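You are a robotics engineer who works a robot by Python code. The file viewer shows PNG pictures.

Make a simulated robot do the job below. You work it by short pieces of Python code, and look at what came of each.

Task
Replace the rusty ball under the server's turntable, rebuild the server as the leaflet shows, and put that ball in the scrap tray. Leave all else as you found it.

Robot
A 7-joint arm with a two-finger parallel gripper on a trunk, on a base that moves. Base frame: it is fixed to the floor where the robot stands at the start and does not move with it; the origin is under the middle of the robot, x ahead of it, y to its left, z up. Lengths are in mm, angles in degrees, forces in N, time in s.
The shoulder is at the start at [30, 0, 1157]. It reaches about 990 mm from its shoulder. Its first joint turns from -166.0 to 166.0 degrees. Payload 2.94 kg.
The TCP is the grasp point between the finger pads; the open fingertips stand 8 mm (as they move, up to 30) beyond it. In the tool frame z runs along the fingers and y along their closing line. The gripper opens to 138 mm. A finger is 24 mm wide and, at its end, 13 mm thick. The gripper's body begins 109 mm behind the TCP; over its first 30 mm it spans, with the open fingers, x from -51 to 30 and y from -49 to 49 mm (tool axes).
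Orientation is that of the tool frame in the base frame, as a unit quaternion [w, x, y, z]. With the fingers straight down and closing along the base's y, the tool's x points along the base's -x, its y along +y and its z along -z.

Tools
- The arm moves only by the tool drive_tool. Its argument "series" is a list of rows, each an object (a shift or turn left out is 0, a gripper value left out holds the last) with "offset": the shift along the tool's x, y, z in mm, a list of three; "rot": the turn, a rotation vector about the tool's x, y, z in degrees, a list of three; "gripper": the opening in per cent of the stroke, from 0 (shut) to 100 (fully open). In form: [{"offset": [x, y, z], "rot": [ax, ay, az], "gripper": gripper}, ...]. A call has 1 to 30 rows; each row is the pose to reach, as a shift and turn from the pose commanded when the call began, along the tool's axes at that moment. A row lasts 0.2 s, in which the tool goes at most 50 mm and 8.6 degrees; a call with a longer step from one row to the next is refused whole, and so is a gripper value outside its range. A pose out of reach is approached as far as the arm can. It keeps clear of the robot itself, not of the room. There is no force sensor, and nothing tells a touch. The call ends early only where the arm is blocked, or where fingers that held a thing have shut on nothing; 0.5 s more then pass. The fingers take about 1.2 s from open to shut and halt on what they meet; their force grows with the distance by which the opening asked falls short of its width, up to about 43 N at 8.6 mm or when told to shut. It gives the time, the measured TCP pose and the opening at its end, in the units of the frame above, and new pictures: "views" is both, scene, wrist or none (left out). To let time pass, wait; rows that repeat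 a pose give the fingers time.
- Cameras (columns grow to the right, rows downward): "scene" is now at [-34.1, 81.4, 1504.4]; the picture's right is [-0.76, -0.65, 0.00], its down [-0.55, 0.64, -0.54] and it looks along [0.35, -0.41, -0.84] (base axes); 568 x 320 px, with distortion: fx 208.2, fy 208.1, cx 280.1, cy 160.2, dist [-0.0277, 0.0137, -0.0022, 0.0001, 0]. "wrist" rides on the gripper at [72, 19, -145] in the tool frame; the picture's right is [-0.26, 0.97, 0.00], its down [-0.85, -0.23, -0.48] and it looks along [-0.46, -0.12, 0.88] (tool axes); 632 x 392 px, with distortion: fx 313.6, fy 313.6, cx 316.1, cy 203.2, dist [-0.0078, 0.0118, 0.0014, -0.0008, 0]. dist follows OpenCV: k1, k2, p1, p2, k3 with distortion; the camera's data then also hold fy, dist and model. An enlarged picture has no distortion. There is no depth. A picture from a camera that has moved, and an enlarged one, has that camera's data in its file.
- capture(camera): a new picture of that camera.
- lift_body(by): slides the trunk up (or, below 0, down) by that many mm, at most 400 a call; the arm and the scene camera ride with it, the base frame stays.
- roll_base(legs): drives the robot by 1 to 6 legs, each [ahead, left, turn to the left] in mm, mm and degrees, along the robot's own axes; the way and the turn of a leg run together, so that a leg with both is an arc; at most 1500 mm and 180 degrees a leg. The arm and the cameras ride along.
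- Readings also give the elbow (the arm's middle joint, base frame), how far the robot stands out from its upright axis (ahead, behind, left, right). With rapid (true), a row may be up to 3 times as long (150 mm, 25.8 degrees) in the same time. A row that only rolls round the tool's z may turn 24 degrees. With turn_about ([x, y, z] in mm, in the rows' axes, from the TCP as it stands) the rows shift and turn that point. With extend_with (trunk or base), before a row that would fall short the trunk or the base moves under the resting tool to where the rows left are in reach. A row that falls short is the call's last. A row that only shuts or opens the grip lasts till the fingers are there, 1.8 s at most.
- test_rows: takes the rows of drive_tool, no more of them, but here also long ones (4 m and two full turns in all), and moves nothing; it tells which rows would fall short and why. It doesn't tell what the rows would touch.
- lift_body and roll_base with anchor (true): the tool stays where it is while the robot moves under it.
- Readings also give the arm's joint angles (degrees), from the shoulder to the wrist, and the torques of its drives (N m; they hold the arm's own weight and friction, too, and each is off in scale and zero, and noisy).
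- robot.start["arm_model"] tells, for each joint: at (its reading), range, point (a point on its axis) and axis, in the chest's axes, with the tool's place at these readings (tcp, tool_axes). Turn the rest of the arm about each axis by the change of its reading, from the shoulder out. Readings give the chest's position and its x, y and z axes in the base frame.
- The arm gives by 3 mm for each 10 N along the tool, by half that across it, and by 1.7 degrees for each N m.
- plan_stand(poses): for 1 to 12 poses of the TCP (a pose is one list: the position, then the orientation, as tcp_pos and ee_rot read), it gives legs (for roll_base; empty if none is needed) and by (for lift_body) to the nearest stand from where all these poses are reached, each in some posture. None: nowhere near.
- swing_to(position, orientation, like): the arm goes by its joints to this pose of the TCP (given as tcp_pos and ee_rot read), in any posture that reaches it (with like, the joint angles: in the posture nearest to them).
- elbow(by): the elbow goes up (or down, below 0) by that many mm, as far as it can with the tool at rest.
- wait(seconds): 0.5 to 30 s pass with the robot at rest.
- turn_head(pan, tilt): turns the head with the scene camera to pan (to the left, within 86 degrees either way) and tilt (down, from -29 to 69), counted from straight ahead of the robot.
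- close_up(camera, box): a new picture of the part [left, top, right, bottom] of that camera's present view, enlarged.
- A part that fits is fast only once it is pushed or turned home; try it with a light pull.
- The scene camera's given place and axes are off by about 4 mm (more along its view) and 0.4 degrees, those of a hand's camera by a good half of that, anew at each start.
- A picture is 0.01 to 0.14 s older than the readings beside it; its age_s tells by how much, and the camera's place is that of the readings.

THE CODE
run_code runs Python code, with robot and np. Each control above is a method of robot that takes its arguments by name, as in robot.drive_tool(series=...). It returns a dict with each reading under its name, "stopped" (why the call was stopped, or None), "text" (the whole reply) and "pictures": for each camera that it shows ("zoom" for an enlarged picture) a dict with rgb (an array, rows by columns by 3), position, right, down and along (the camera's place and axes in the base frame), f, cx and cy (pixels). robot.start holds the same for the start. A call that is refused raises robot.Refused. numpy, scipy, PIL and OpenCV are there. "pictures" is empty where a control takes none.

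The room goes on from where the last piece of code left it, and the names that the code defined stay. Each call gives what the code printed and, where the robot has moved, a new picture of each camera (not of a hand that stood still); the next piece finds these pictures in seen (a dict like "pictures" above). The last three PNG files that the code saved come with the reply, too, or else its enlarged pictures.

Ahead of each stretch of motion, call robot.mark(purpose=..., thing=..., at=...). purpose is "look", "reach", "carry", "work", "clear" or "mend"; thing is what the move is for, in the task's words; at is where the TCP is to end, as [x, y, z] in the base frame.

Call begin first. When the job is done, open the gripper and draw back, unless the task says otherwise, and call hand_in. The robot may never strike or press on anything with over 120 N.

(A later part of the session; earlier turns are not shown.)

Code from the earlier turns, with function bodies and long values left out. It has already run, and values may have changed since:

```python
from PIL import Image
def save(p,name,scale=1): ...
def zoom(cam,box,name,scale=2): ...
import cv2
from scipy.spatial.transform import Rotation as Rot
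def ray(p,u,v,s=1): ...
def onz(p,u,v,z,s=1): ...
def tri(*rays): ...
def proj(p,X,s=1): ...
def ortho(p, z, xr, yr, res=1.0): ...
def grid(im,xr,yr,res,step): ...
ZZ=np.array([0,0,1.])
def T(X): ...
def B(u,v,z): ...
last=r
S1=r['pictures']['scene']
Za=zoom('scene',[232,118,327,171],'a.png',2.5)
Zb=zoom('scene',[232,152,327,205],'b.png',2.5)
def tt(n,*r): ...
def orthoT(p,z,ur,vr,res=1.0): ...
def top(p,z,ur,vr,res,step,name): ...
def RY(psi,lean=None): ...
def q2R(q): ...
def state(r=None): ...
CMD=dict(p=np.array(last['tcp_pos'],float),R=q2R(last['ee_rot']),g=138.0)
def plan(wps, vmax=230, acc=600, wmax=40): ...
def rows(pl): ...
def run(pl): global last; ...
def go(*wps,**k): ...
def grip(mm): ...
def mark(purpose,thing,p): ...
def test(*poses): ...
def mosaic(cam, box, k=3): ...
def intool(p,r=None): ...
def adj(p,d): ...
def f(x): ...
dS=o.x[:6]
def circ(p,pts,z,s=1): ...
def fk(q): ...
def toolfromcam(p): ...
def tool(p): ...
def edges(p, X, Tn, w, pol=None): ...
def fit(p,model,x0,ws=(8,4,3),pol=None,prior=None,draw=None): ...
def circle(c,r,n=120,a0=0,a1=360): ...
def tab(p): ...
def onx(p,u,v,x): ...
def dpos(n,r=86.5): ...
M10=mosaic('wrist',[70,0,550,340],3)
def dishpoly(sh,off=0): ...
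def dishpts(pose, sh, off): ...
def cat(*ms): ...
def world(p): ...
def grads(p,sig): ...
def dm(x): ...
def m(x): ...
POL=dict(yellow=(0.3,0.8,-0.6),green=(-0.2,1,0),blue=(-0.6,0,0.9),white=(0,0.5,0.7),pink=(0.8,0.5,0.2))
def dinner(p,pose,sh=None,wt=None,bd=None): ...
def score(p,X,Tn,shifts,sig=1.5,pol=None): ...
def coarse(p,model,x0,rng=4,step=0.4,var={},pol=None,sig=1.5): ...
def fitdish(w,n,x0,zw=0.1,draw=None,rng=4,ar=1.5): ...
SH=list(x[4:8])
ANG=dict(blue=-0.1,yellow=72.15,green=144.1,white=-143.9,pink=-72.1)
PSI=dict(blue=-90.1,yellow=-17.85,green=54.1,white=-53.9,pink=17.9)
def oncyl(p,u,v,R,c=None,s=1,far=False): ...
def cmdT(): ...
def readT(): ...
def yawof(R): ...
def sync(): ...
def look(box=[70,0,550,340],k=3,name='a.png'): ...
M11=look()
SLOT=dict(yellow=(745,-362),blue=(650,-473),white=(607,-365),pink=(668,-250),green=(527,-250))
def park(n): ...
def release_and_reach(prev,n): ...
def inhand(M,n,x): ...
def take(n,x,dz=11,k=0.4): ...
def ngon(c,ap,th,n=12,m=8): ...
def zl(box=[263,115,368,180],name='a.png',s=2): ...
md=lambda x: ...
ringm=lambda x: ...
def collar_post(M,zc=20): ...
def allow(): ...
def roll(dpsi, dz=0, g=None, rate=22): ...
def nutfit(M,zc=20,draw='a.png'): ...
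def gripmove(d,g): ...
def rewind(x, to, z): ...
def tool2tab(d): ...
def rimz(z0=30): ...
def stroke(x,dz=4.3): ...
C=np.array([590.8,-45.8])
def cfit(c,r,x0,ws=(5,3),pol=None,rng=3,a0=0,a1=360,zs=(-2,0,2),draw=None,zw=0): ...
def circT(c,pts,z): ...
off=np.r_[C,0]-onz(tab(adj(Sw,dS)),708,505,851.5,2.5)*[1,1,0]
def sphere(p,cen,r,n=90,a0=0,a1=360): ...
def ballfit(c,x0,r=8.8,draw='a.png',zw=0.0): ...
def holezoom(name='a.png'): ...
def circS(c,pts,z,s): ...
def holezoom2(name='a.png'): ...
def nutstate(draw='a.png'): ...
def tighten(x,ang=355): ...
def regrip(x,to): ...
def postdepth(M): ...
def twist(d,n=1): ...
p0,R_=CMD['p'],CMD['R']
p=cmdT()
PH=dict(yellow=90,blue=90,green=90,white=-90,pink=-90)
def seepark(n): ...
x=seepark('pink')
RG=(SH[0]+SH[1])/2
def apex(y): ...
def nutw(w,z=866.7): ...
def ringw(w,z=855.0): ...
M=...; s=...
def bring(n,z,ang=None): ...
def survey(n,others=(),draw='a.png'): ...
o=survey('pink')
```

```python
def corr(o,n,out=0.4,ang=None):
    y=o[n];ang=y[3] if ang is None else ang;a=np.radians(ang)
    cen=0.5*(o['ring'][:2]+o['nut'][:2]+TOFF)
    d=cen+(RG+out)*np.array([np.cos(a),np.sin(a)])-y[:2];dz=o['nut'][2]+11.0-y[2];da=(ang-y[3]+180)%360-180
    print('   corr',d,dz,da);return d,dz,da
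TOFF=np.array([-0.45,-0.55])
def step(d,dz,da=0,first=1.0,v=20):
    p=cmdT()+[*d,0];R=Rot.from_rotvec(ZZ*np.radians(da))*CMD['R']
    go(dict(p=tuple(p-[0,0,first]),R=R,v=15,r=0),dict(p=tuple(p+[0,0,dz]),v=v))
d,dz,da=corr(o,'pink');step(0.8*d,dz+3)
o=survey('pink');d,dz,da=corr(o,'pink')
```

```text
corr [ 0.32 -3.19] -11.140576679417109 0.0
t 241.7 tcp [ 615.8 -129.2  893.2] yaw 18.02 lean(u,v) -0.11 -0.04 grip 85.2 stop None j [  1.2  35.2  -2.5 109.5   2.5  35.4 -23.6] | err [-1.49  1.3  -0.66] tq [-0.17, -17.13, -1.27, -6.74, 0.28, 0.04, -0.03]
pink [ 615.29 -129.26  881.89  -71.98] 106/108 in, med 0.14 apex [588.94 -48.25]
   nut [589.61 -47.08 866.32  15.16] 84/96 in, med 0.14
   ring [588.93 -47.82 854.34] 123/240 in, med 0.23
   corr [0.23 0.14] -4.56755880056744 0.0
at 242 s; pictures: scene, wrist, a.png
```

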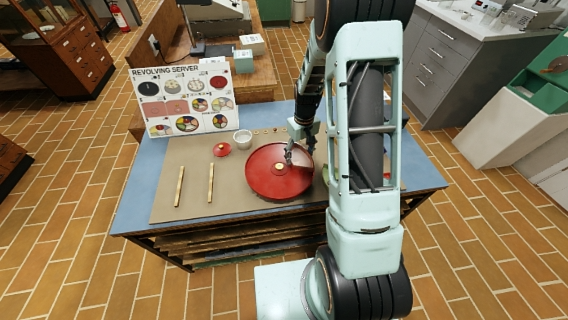

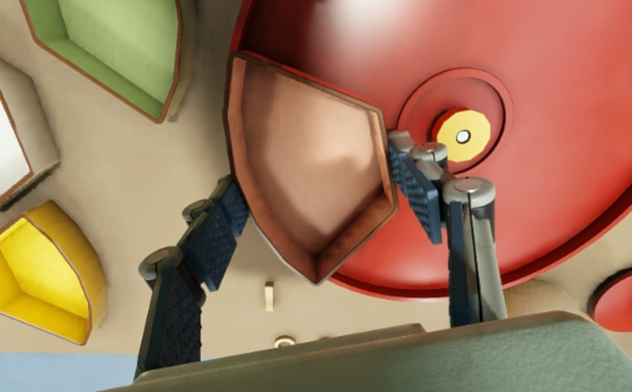

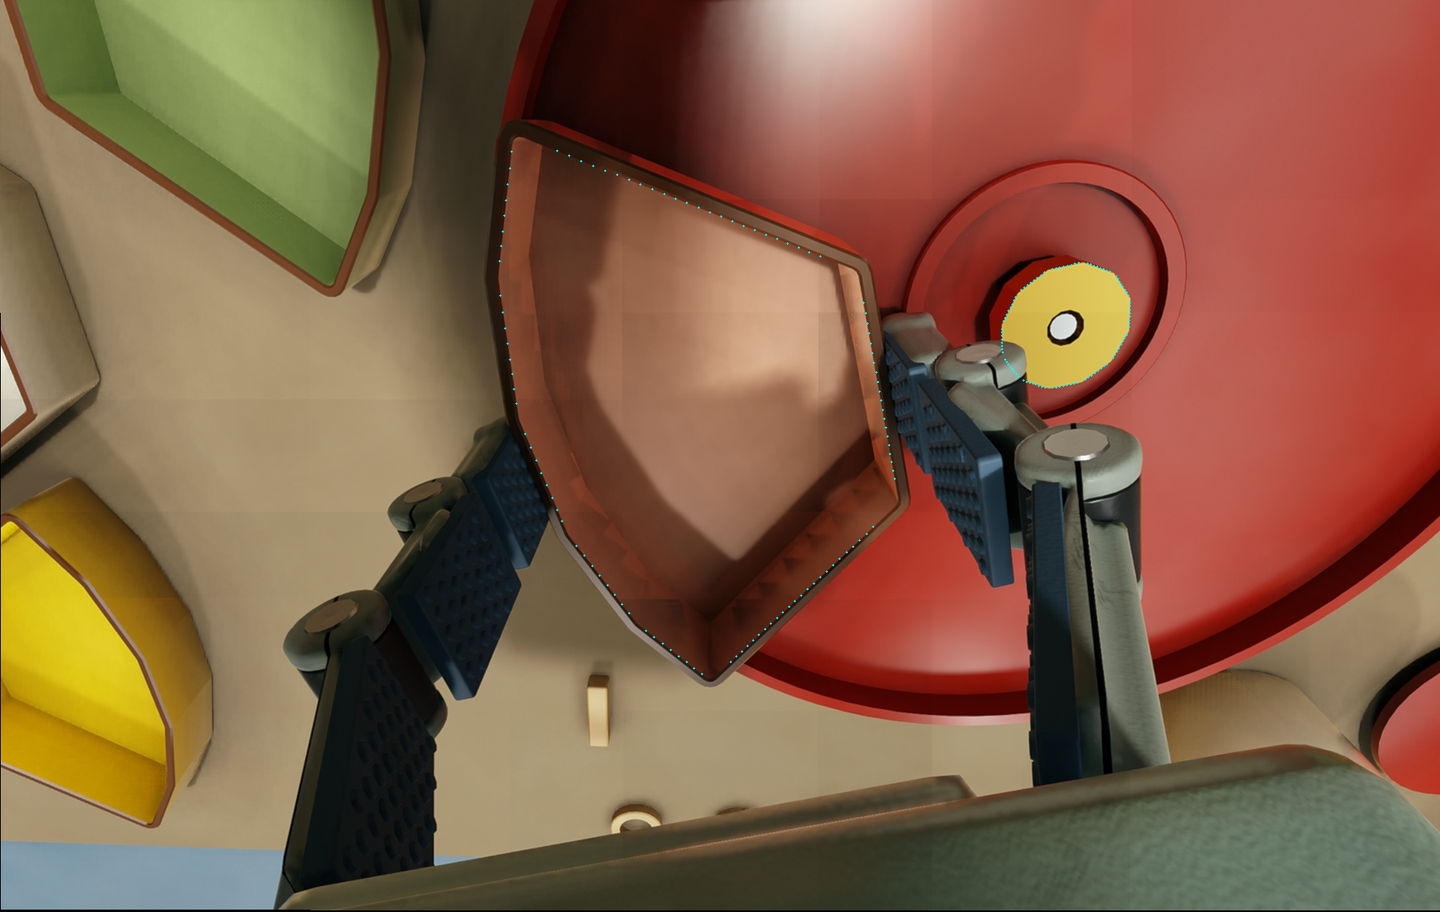

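```python
go(dict(p=tuple(cmdT()+[0.2,0.1,-4.4]),v=15))
o=survey('pink',draw='b.png');d,dz,da=corr(o,'pink')
assert dz>-1.3
def leave(prev,n):
    p=cmdT();mark('clear',prev+' dish',(p[0],p[1],925));grip(94)
    s=SLOT[n];mark('reach',n+' dish',(*s,851))
    go(dict(p=(p[0],p[1],908),r=0,v=90),dict(p=(p[0],p[1],930),r=10),dict(p=(*s,922),R=RY(0),r=22),dict(p=(*s,872),v=90))
    return seepark(n)
x=leave('pink','white')
zoom('scene',[232,135,327,188],'c.png',2);
```

```text
t 242.6 tcp [ 616.02 -130.61  889.9 ] yaw 18.02 lean(u,v) -0.11 -0.04 grip 85.2 stop None j [  1.3  35.7  -2.5 109.5   2.5  35.  -23.7] | err [-1.47 -0.21  0.44] tq [0.58, -17.68, -1.26, -6.21, 0.32, -0.01, -0.11]
pink [ 615.49 -130.67  878.51  -71.95] 106/108 in, med 0.10 apex [589.1  -49.67]
   nut [589.66 -48.78 866.52  15.06] 86/96 in, med 0.15
   ring [589.11 -49.02 853.82] 135/240 in, med 0.27
   corr [0.19 0.12] -0.9870867152180836 0.0
t 243.1 tcp [ 616.12 -130.58  889.7 ] yaw 18.02 lean(u,v) -0.15 0.07 grip 93.6 stop None j [  1.3  35.8  -2.4 109.4   2.5  35.  -23.7] | err [-1.38 -0.18  0.24] tq [0.18, -17.53, -1.49, -6.08, 0.27, 0.11, -0.06]
t 245.8 tcp [ 608.04 -365.69  868.8 ] yaw 0.27 lean(u,v) -0.29 0.30 grip 93.7 stop None j [ 24.3  45.3  -7.8  95.    8.7  40.6 -36.9] | err [ 1.04 -0.69 -3.2 ] tq [0.06, -19.74, -2.38, -6.35, 0.25, 0.0, -0.08]
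[ 606.66 -364.66  840.06  -90.18] 108/108 in, med 0.10
at 246 s; pictures: scene, wrist, b.png, a.png, c.png
```

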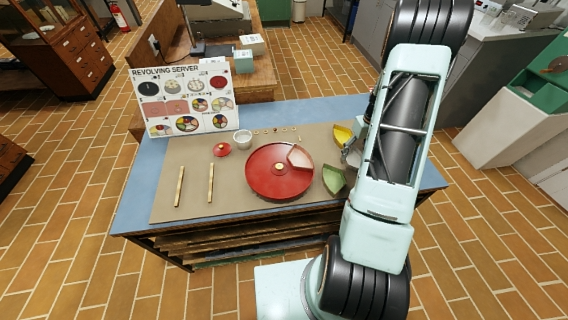

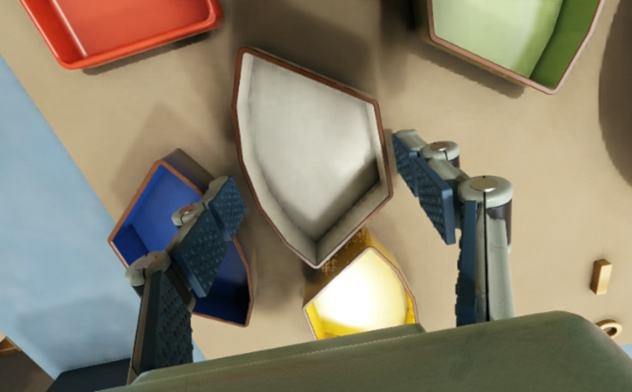

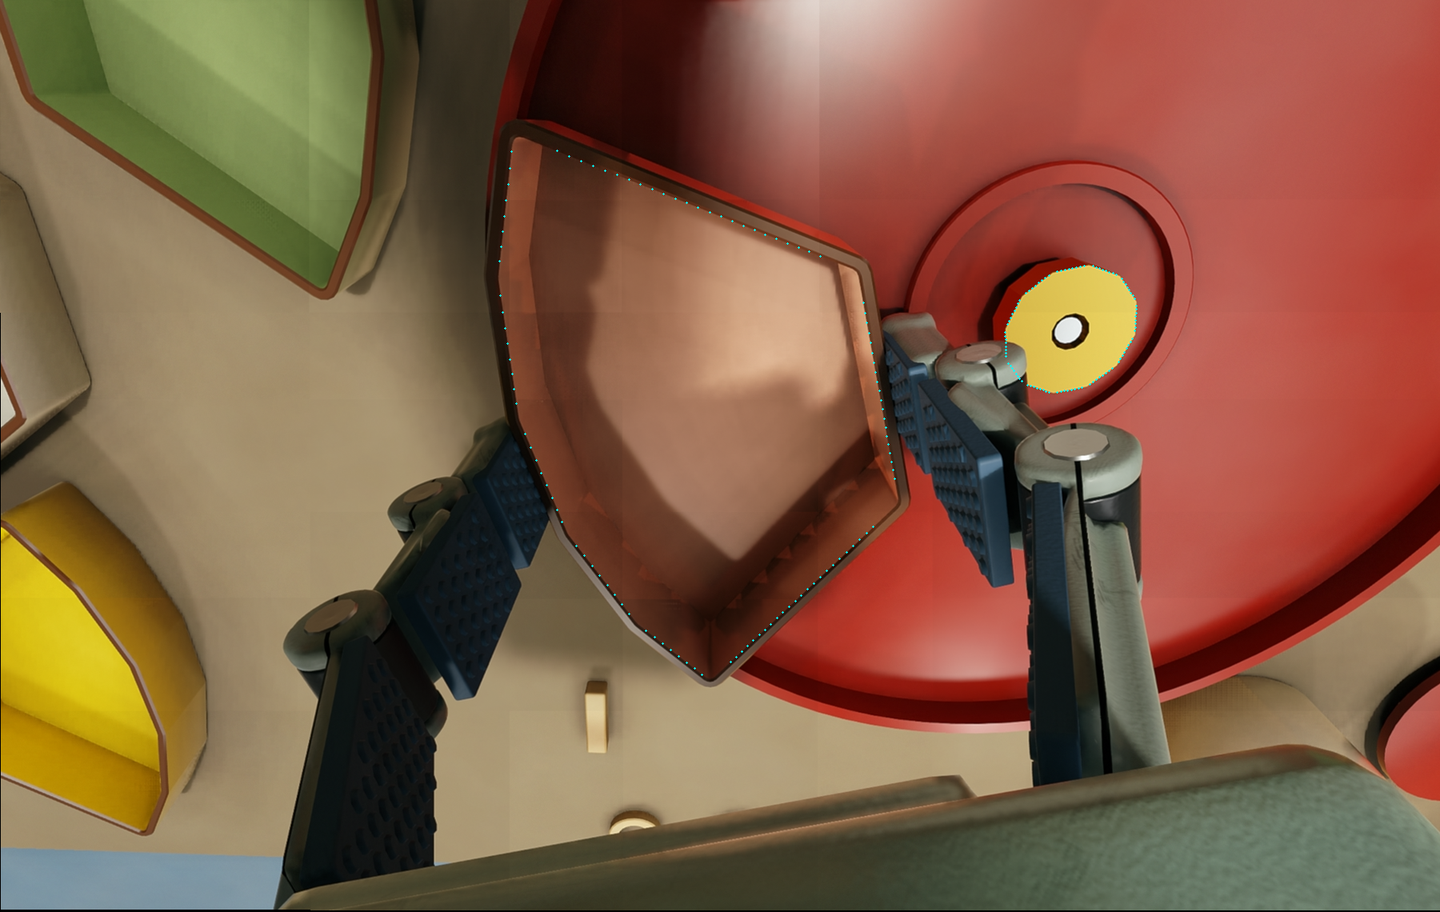

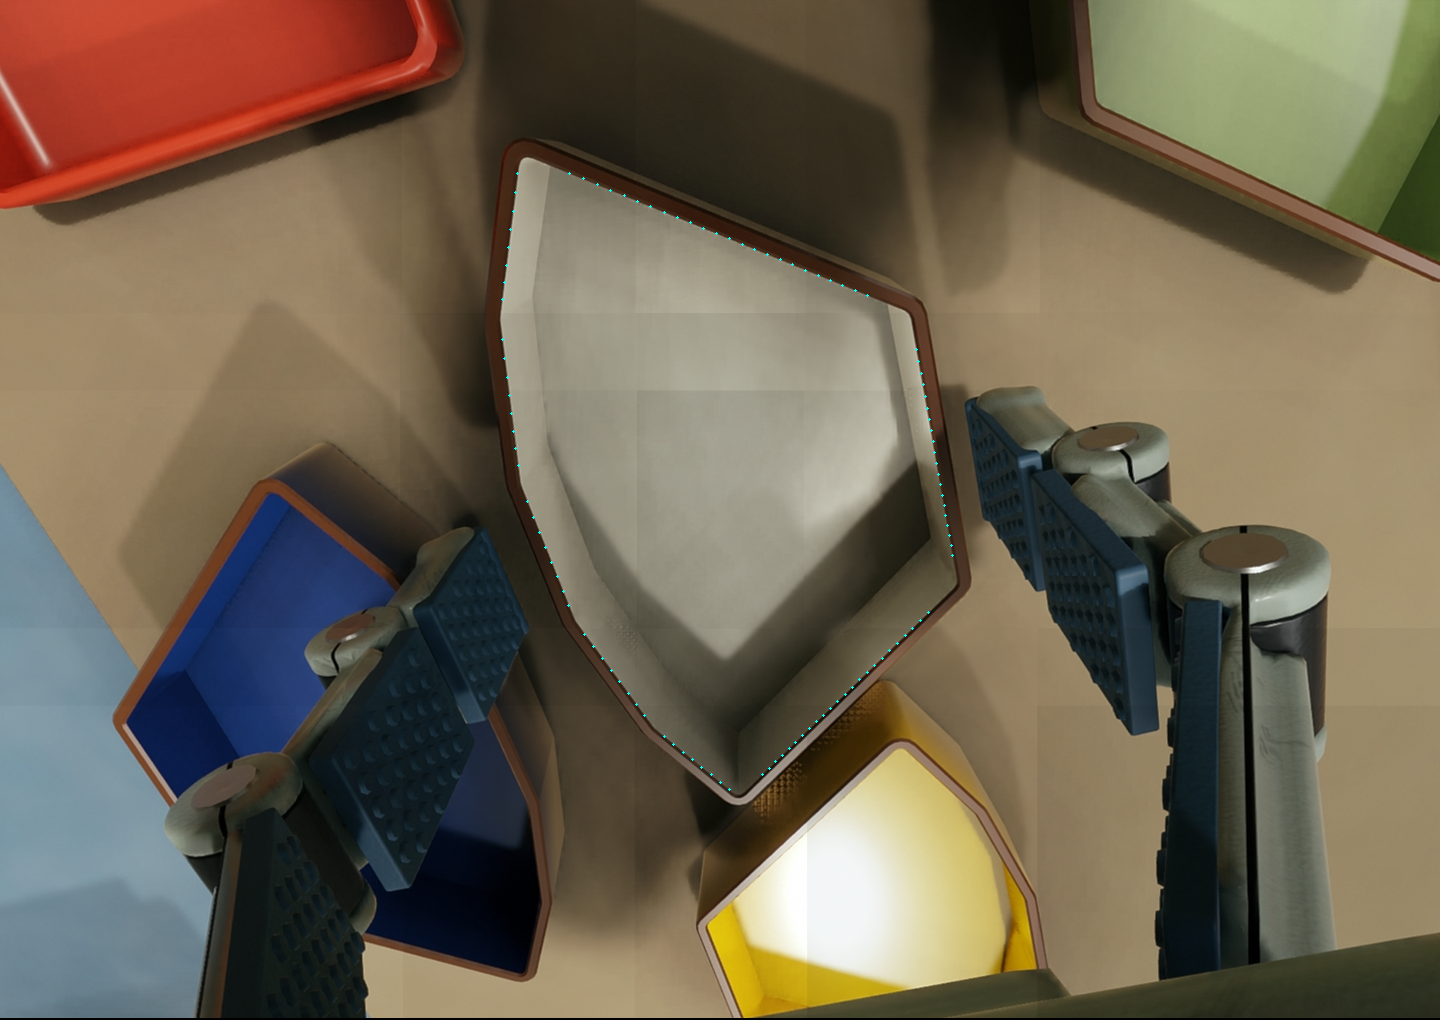

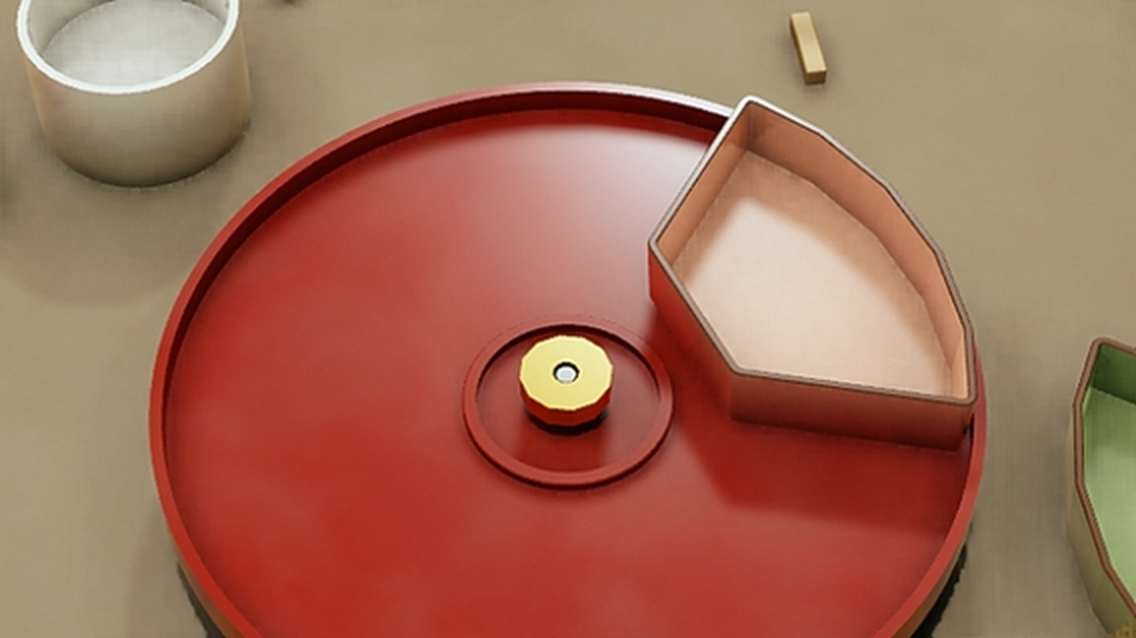

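```python
y=take('white',x,dz=11.5)
assert 83<last['grip_width']<87
bring('white',921.5)
o=survey('white',['pink']);d,dz,da=corr(o,'white',ang=o['pink'][3]-72)
```

```text
t 246.7 tcp [ 607.9  -364.78  851.7 ] yaw -0.32 lean(u,v) -0.29 0.30 grip 93.7 stop None j [ 24.3  47.   -7.5  95.2   9.   38.7 -36.6] | err [ 1.66 -0.39 -1.14] tq [-0.13, -18.84, -2.22, -6.5, 0.29, 0.03, -0.02]
t 247.5 tcp [ 607.94 -364.87  851.6 ] yaw -0.32 lean(u,v) -0.29 0.30 grip 85.5 stop None j [ 24.3  47.   -7.5  95.2   9.   38.7 -36.6] | err [ 1.69 -0.48 -1.24] tq [-0.48, -19.81, -2.14, -5.84, 0.27, 0.05, 0.0]
[ 607.6  -364.68  838.98  -90.18] 108/108 in, med 0.13 in hand [ -0.34   0.19 -12.62   0.1 ]
t 250.6 tcp [521.11 -95.71 920.8 ] yaw -54.14 lean(u,v) 0.07 0.22 grip 85.5 stop None j [-17.6  22.8 -18.8 128.3  14.5  30.8  41.5] | err [-0.35  1.18 -0.7 ] tq [0.9, -12.89, -2.09, -6.12, 0.33, 0.02, -0.07]
white [ 521.05  -95.35  908.19 -143.87] 102/108 in, med 0.10 apex [589.86 -45.12]
   pink [ 614.07 -124.31  881.54  -71.54] 40/108 in, med 0.26 apex [587.09 -43.51]
   nut [589.56 -45.   867.45  15.09] 85/96 in, med 0.11
   ring [588.68 -45.46 855.74] 141/240 in, med 0.20
   corr [-0.99 -1.02] -29.734119430720853 0.3328786692401593
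at 251 s; pictures: scene, wrist, a.png
```

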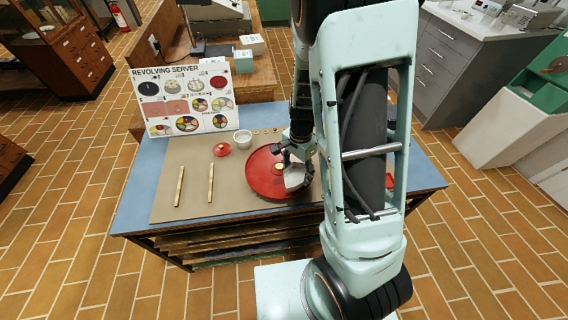

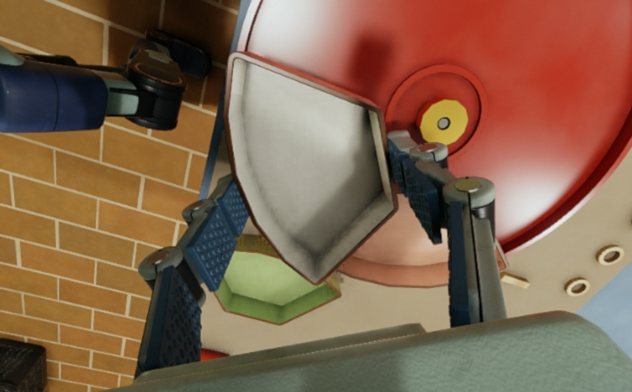

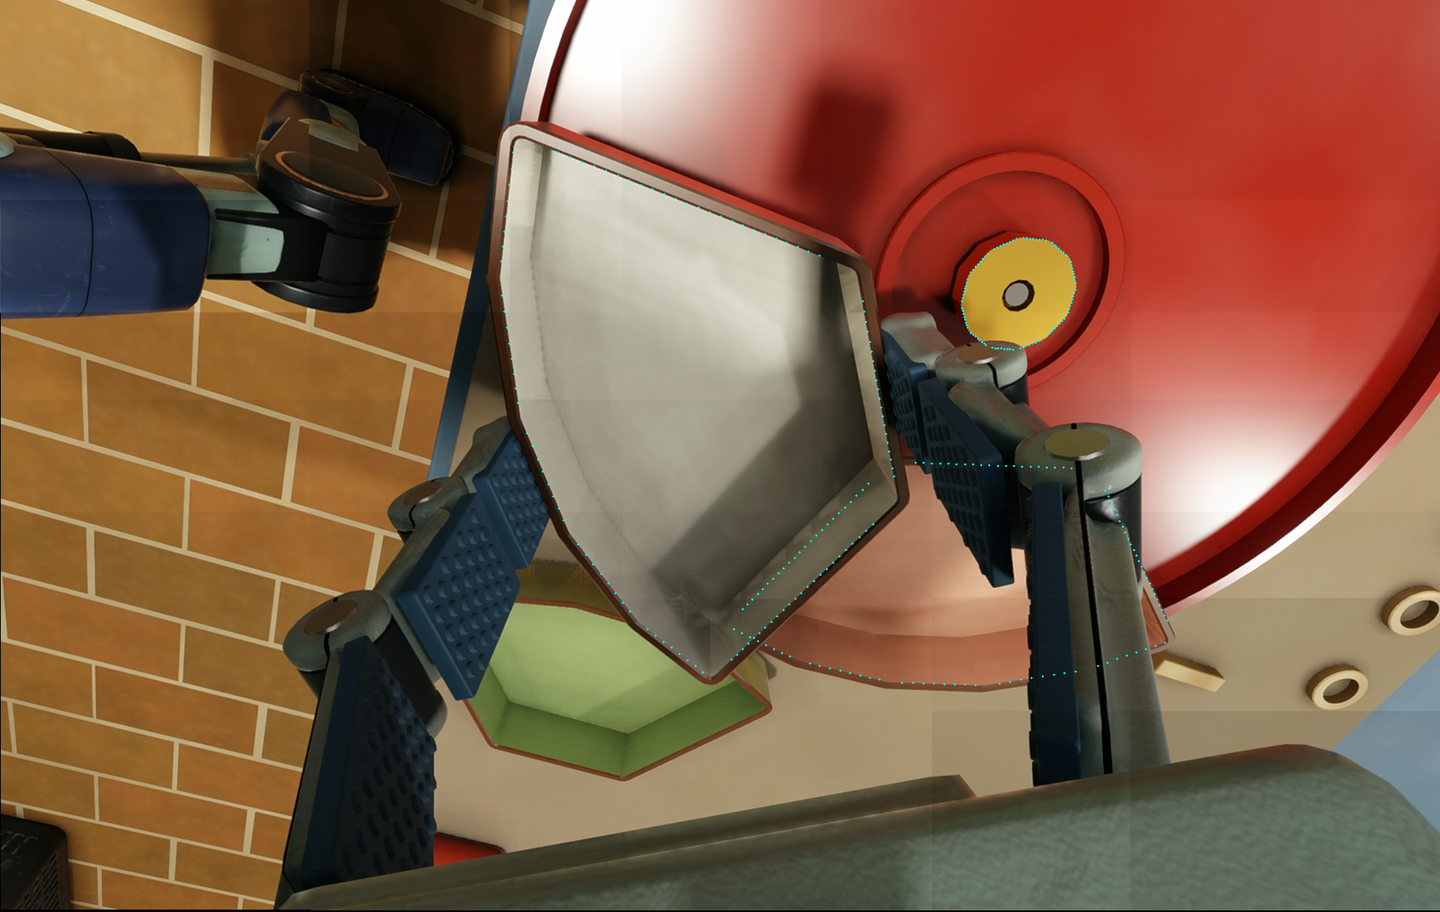

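```python
def scenecam(p):
    s=tab(adj(p,dS));s['position']=T(S1['position']+dS[:3])+off;return s
def scenefit(p,n,z=877.7):
    s=scenecam(p);mdl=lambda x:dinner(s,x)
    y=coarse(s,mdl,[*dpos(n,RG),z,ANG[n]],rng=4,var={3:np.arange(-2,2.1,0.5)},pol=POL[n],sig=1.0)
    y,q=fit(s,mdl,y,ws=(2,1.5),pol=POL[n],prior=lambda x:[(x[2]-z)*10])
    d=y[:2]-C;return y,q,np.degrees(np.arctan2(d[1],d[0])),np.linalg.norm(d)
print('first',scenefit(Za,'pink'))
Sn=zoom('scene',[232,135,327,188],'c.png',2);print('now',scenefit(Sn,'pink'))
d,dz,da=corr(o,'white',ang=-143.95)
```

```text
first (array([ 617.95, -127.35,  877.7 ,  -72.19]), '61/108 in, med 0.11', np.float64(-71.58539205373124), np.float64(85.94712118690309))
now (array([ 615.38, -123.73,  877.7 ,  -70.33]), '32/108 in, med 0.36', np.float64(-72.49434807716847), np.float64(81.71816053475466))
   corr [-1.36 -0.52] -29.734119430720853 -0.08185386242737991
at 251 s; pictures: c.png
```

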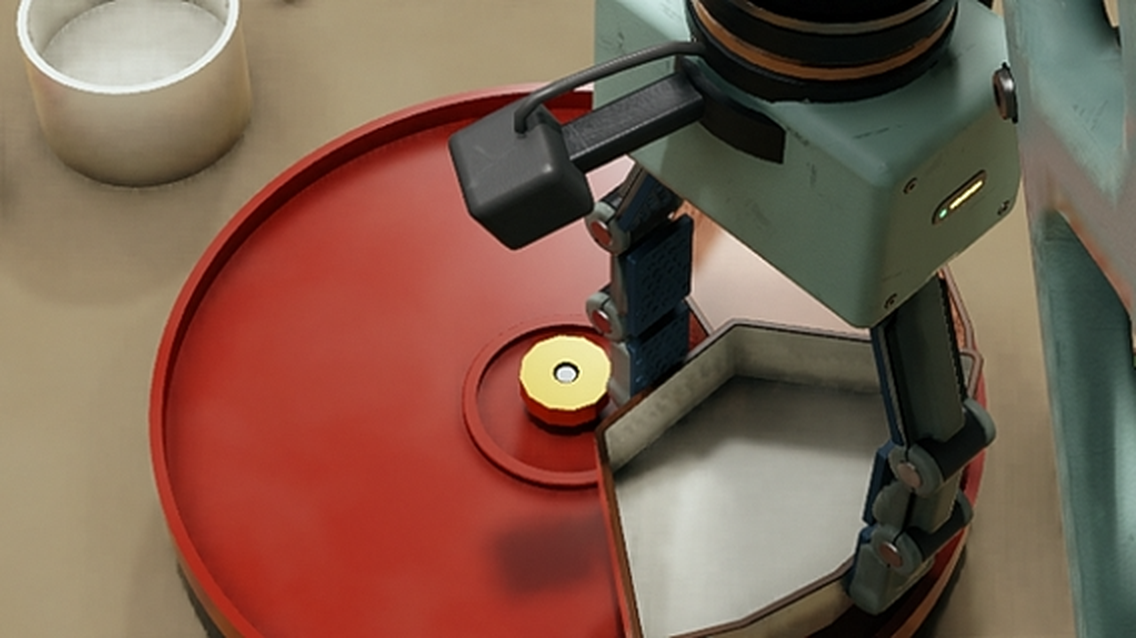

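```python
step(0.8*d,dz+12,da,v=30)
o=survey('white',['pink']);d,dz,da=corr(o,'white',ang=-143.95)
```

```text
t 251.9 tcp [520.94 -96.95 904.1 ] yaw -53.89 lean(u,v) 0.03 0.11 grip 85.5 stop None j [-16.1  25.2 -17.3 128.7  16.1  28.   39.6] | err [0.57 0.36 0.33] tq [0.01, -14.12, -2.93, -5.79, 0.13, 0.11, -0.04]
white [ 520.88  -96.61  891.55 -143.81] 108/108 in, med 0.11 apex [589.63 -46.3 ]
   pink [ 618.3  -125.72  880.22  -71.6 ] 58/108 in, med 0.36 apex [591.4  -44.89]
   nut [590.69 -44.62 868.37  15.04] 87/96 in, med 0.11
   ring [589.76 -45.1  856.66] 137/240 in, med 0.22
   corr [-0.08  1.1 ] -12.172474567464064 -0.14480590522177295
at 252 s; pictures: scene, wrist, a.png
```

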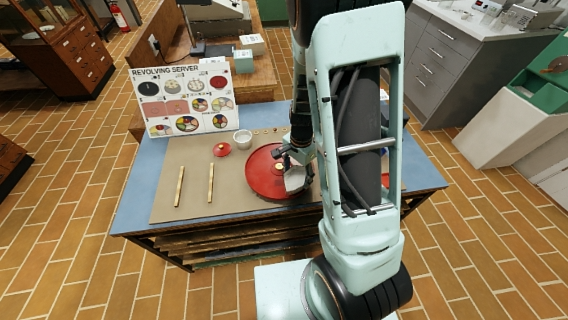

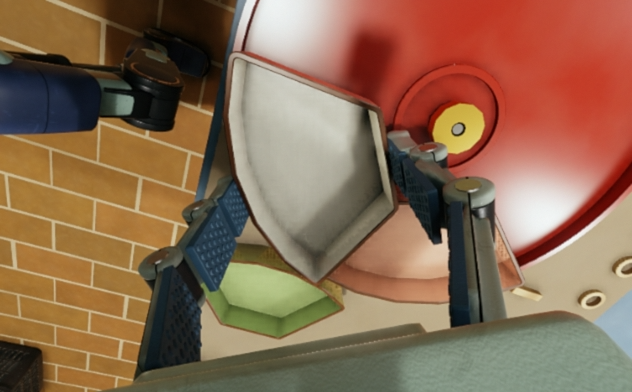

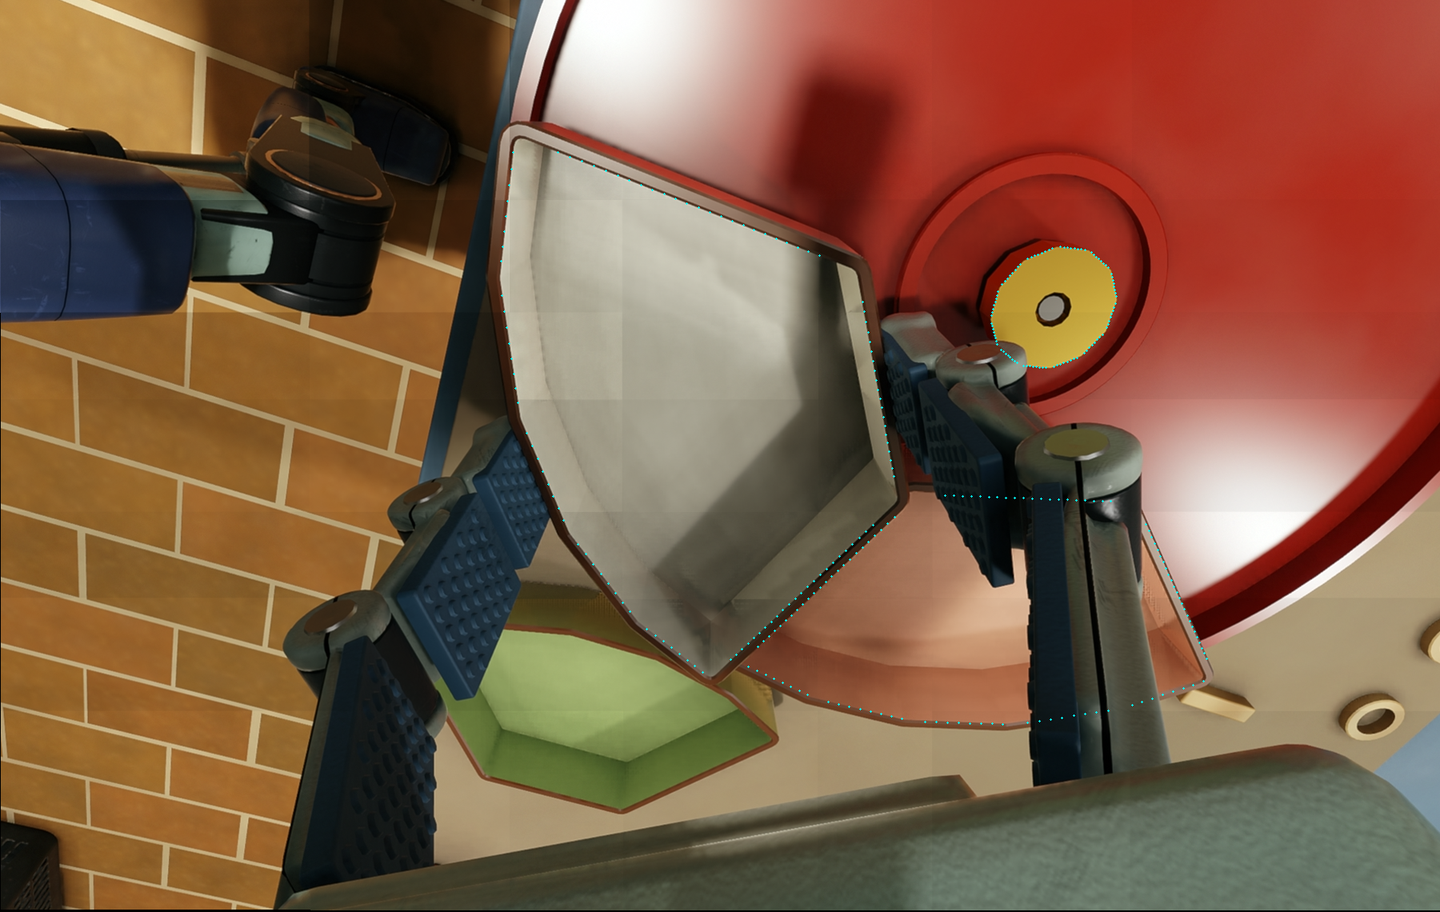

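```python
step(0.9*d,dz,da,v=18)
o=survey('white',['pink']);d,dz,da=corr(o,'white',ang=-143.95)
```

```text
t 252.9 tcp [520.69 -96.3  893.3 ] yaw -53.89 lean(u,v) 0.03 0.11 grip 85.5 stop None j [-15.4  27.  -16.3 128.7  17.2  26.2  38.8] | err [0.39 0.02 1.71] tq [0.76, -14.47, -2.14, -4.9, 0.31, 0.01, -0.11]
white [ 520.6   -95.95  880.68 -143.69] 108/108 in, med 0.10 apex [589.25 -45.5 ]
   pink [ 613.84 -127.56  881.5   -72.04] 70/108 in, med 0.15 apex [587.57 -46.52]
   nut [589.91 -45.98 868.68  15.16] 87/96 in, med 0.12
   ring [589.15 -46.42 856.57] 139/240 in, med 0.20
   corr [-0.5 -0.9] -0.9974768262279667 -0.26164603749765547
at 253 s; pictures: scene, wrist, a.png
```

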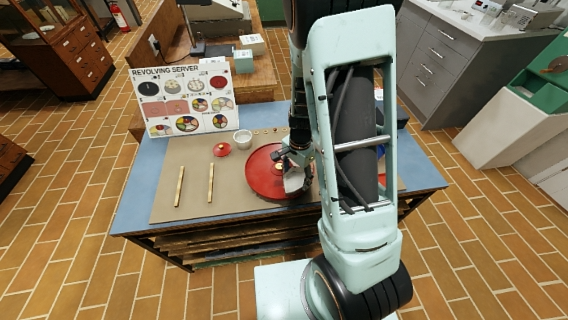

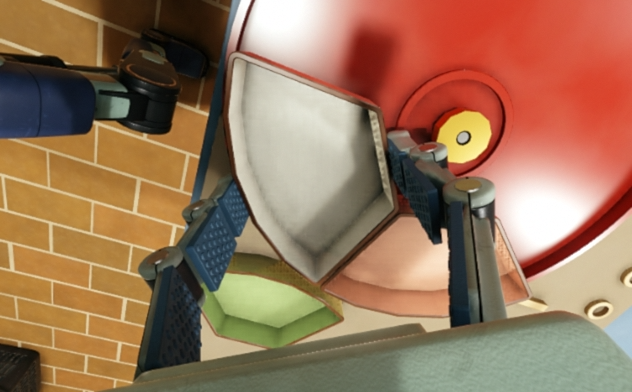

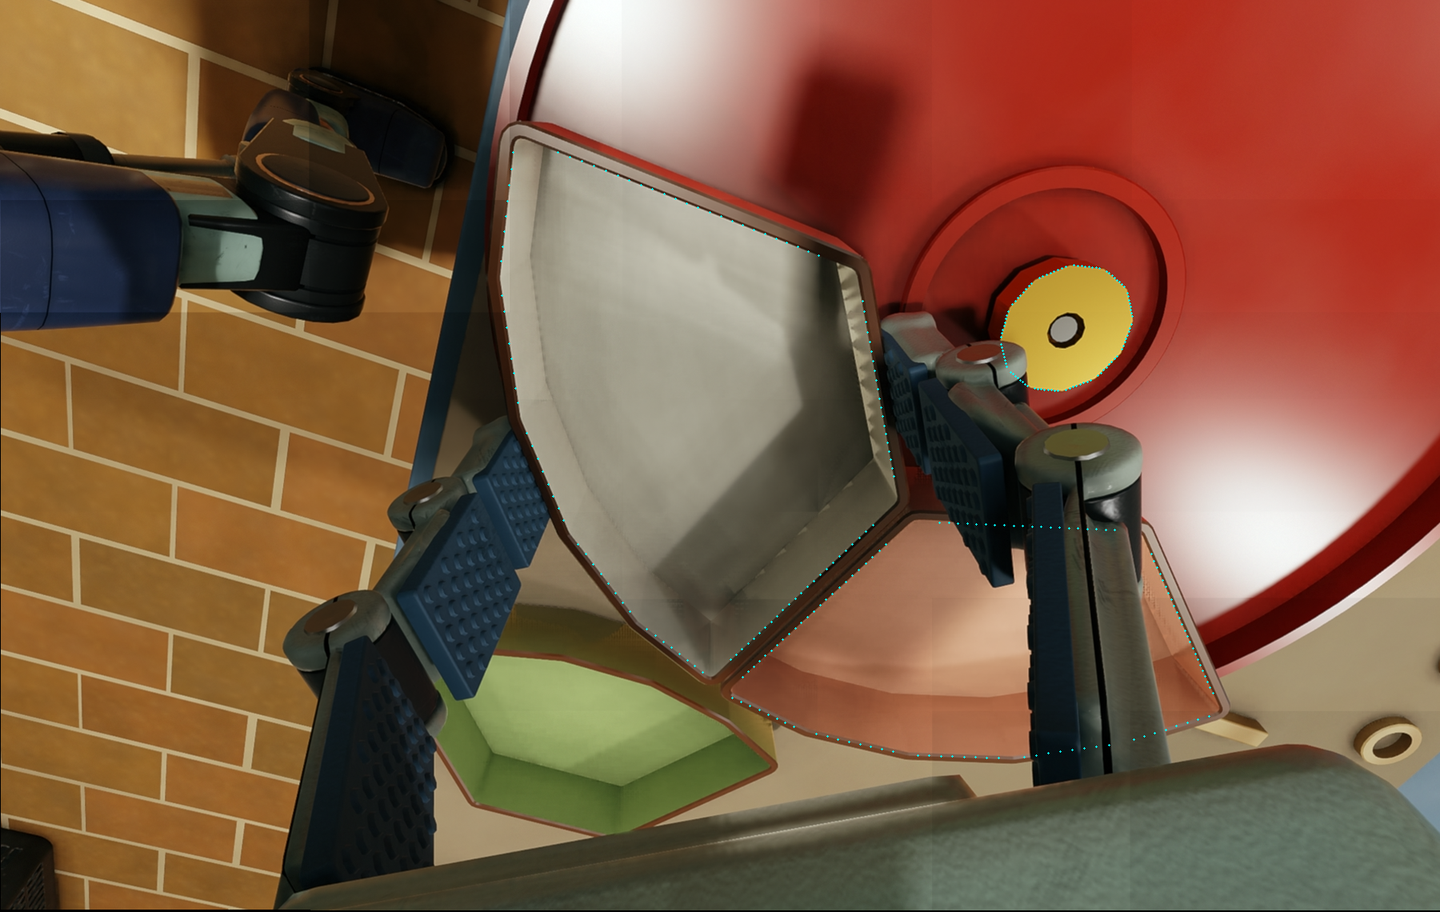

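```python
def settle(d,dz,da): run([(CMD['p']+B(*d,0),Rot.from_rotvec(ZZ*np.radians(da))*CMD['R'],CMD['g']),(CMD['p']+B(*d,dz),Rot.from_rotvec(ZZ*np.radians(da))*CMD['R'],CMD['g'])])
settle(0.9*d,-0.7,da*0.8)
o=survey('white',['pink'],draw='b.png');corr(o,'white',ang=-143.95)
x=leave('white','green')
Sn=zoom('scene',[232,140,327,200],'c.png',2)
for n in('pink','white'): print(n,'first',scenefit(Zb if n=='white' else Za,n),'\n   now',scenefit(Sn,n))
```

```text
t 253.8 tcp [520.64 -97.28 890.8 ] yaw -54.46 lean(u,v) 0.10 0.33 grip 85.5 stop None j [-15.2  27.  -16.2 129.   17.5  25.9  38.9] | err [ 0.79 -0.15 -0.09] tq [-0.11, -13.35, -2.86, -5.85, 0.15, 0.24, 0.0]
white [ 520.58  -96.93  878.23 -144.23] 108/108 in, med 0.12 apex [589.7  -47.13]
   pink [ 614.73 -127.42  880.25  -72.1 ] 65/108 in, med 0.14 apex [588.55 -46.35]
   nut [591.13 -45.96 867.41  15.12] 87/96 in, med 0.15
   ring [589.95 -46.29 855.7 ] 143/240 in, med 0.24
   corr [0.54 0.16] 0.18751636874242195 0.27655937949430154
t 254.3 tcp [520.64 -97.28 890.8 ] yaw -54.46 lean(u,v) 0.10 0.33 grip 93.6 stop None j [-15.2  27.1 -16.2 129.   17.5  25.9  38.9] | err [ 0.79 -0.15 -0.09] tq [-0.38, -13.22, -2.48, -5.18, 0.2, 0.12, -0.04]
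t 257.5 tcp [ 524.9  -249.57  870.  ] yaw 0.15 lean(u,v) -0.13 0.09 grip 93.6 stop None j [ 15.3  32.3  -7.1 122.1   8.8  26.2 -29.8] | err [-2.1   0.43 -2.  ] tq [0.3, -15.73, -2.15, -4.96, 0.25, 0.02, 0.0]
[ 524.88 -248.78  838.3    90.23] 98/108 in, med 0.05
pink first (array([ 617.95, -127.35,  877.7 ,  -72.19]), '61/108 in, med 0.11', np.float64(-71.58539205373124), np.float64(85.94712118690309)) 
   now (array([ 616.53, -128.34,  877.7 ,  -72.37]), '57/108 in, med 0.08', np.float64(-72.68721697853205), np.float64(86.45670970460674))
white first (array([ 522.26,  -96.28,  877.73, -143.76]), '94/108 in, med 0.37', np.float64(-143.627711874013), np.float64(85.11952097210148)) 
   now (array([ 520.64,  -96.68,  877.73, -144.18]), '108/108 in, med 0.37', np.float64(-144.0484934373509), np.float64(86.66914290840754))
at 258 s; pictures: scene, wrist, b.png, a.png, c.png
```

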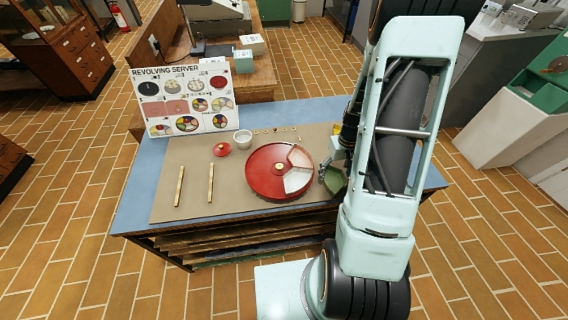

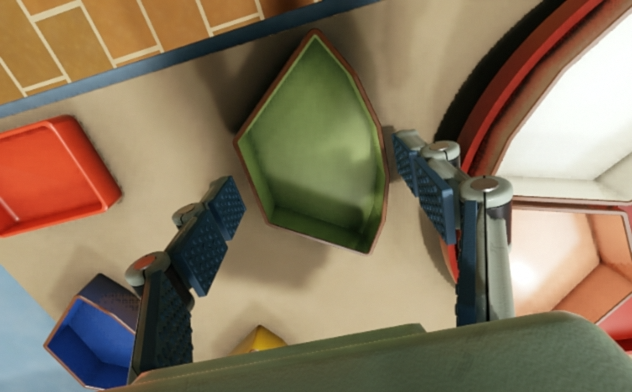

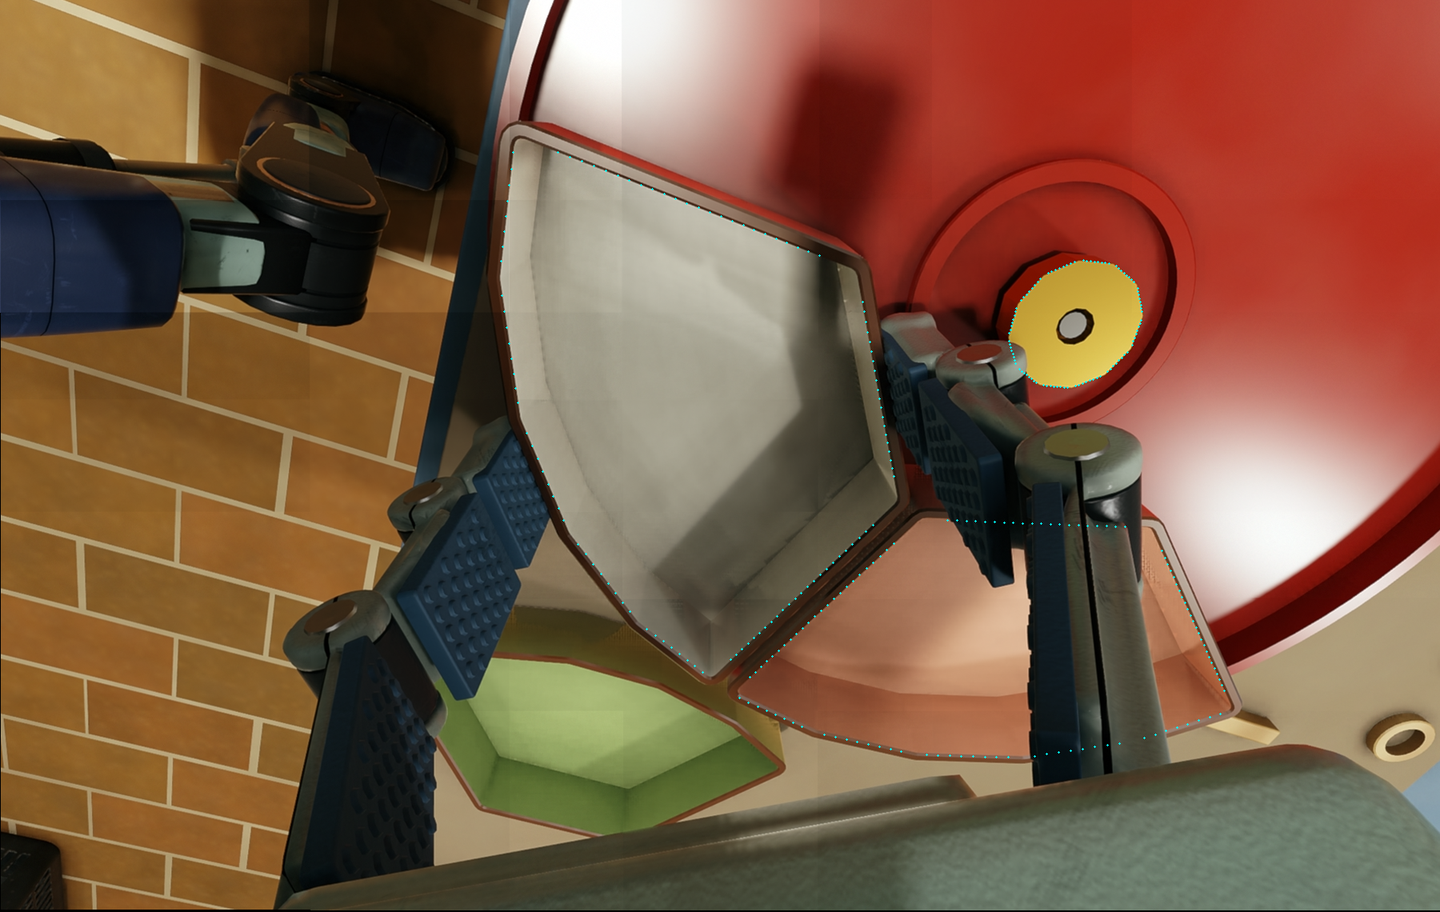

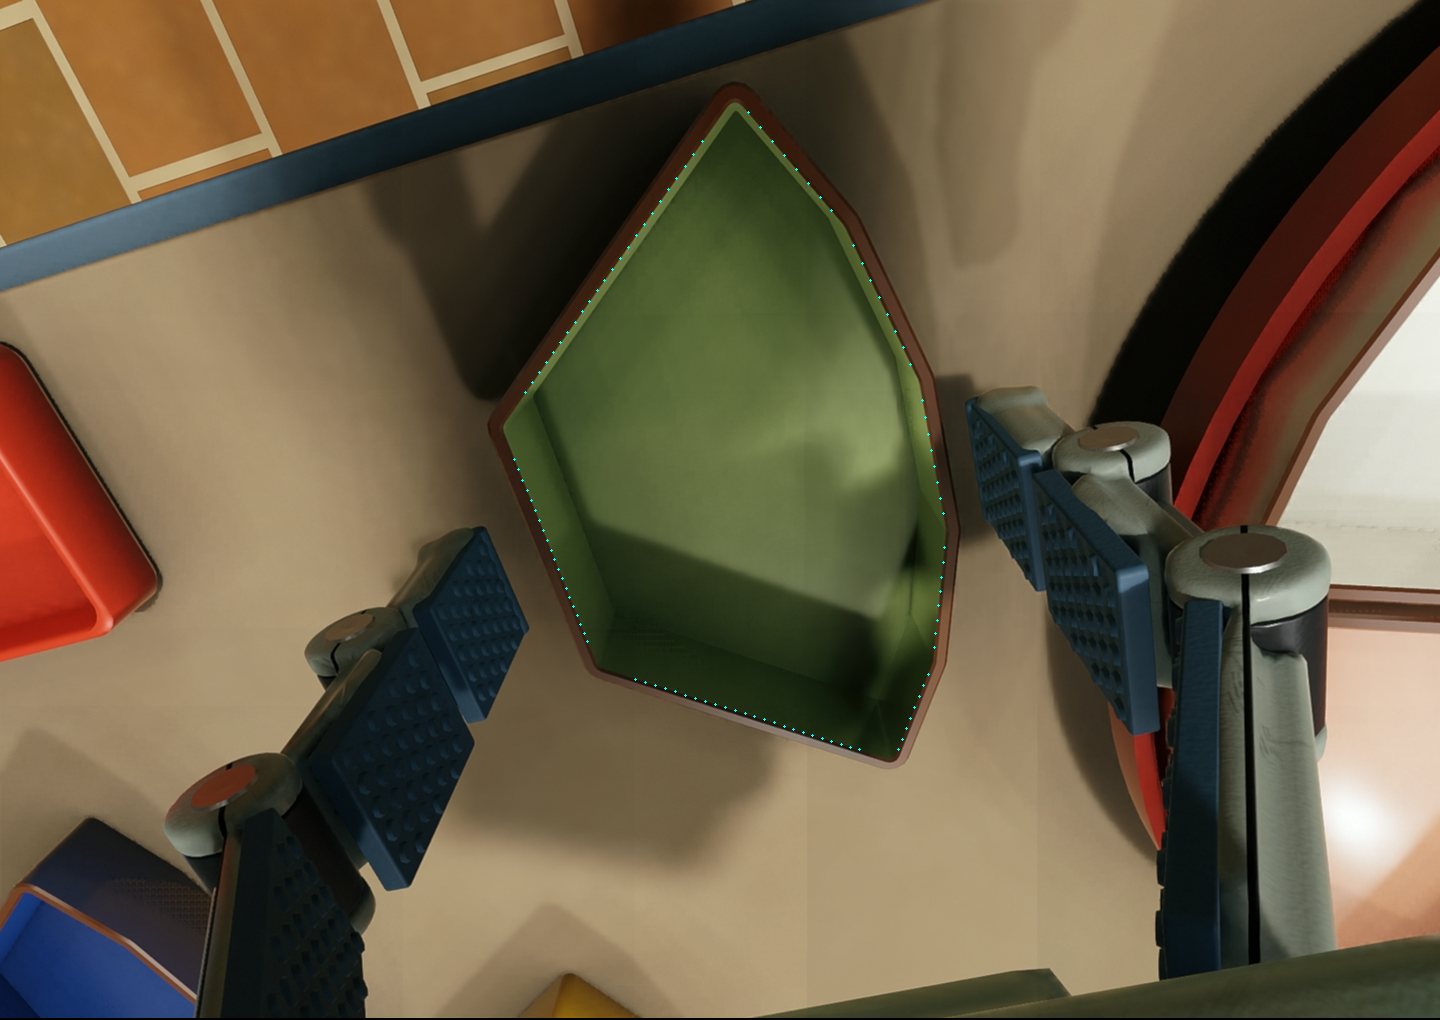

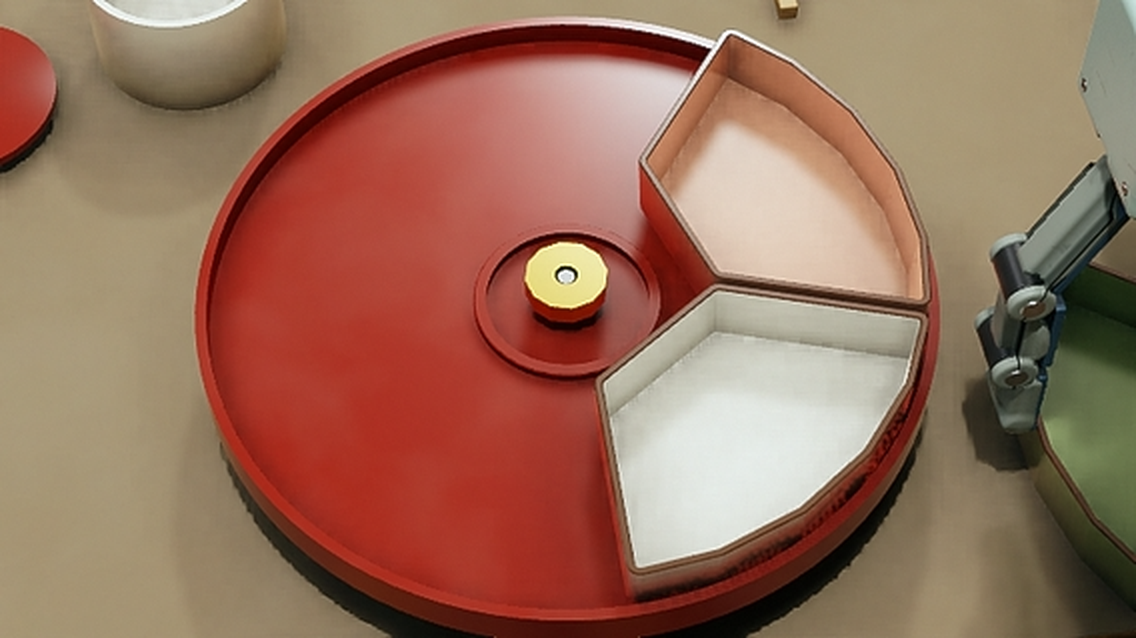

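```python
ANG=dict(blue=-0.25,yellow=71.8,green=143.8,white=-144.2,pink=-72.3)
PSI=dict(blue=-90.25,yellow=-18.2,green=53.8,white=-54.2,pink=17.7)
TOFF=np.array([-0.7,-0.5])
y=take('green',x,dz=11.5)
assert 83<last['grip_width']<87
bring('green',921.5)
o=survey('green',['white']);d,dz,da=corr(o,'green',ang=ANG['green'])
```

```text
t 258.5 tcp [ 525.2  -246.45  849.6 ] yaw 0.02 lean(u,v) -0.13 0.09 grip 93.6 stop None j [ 15.7  35.3  -6.3 122.1   9.4  23.1 -30. ] | err [-0.52  2.5  -1.  ] tq [-0.22, -15.93, -1.81, -4.49, 0.27, 0.08, -0.04]
t 259.2 tcp [ 525.18 -246.68  850.1 ] yaw 0.02 lean(u,v) -0.13 0.09 grip 84.7 stop None j [ 15.7  35.3  -6.3 122.2   9.4  23.1 -29.9] | err [-0.54  2.28 -0.5 ] tq [-0.11, -14.79, -1.42, -4.76, 0.29, 0.46, -0.08]
[ 525.4  -246.6   839.62   90.24] 95/108 in, med 0.08 in hand [  0.22   0.07 -10.48   0.02]
t 262.2 tcp [521.73   4.25 920.1 ] yaw 53.88 lean(u,v) 0.07 -0.09 grip 84.7 stop None j [ -9.6  23.4   7.5 125.5  -5.7  31.4 -32.8] | err [ 0.18  0.04 -1.4 ] tq [0.01, -14.59, -1.19, -5.82, 0.15, 0.01, -0.04]
green [521.82   4.51 909.63 143.93] 107/108 in, med 0.09 apex [590.68 -45.64]
   white [ 520.01  -97.81  875.65 -144.33] 66/108 in, med 0.09 apex [589.22 -48.13]
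   nut [589.98 -46.75 866.3   15.22] 72/96 in, med 0.17
   ring [589.47 -46.93 853.49] 108/240 in, med 0.42
   corr [-1.52 -1.05] -32.331652999736434 -0.13091820448900648
at 262 s; pictures: scene, wrist, a.png
```

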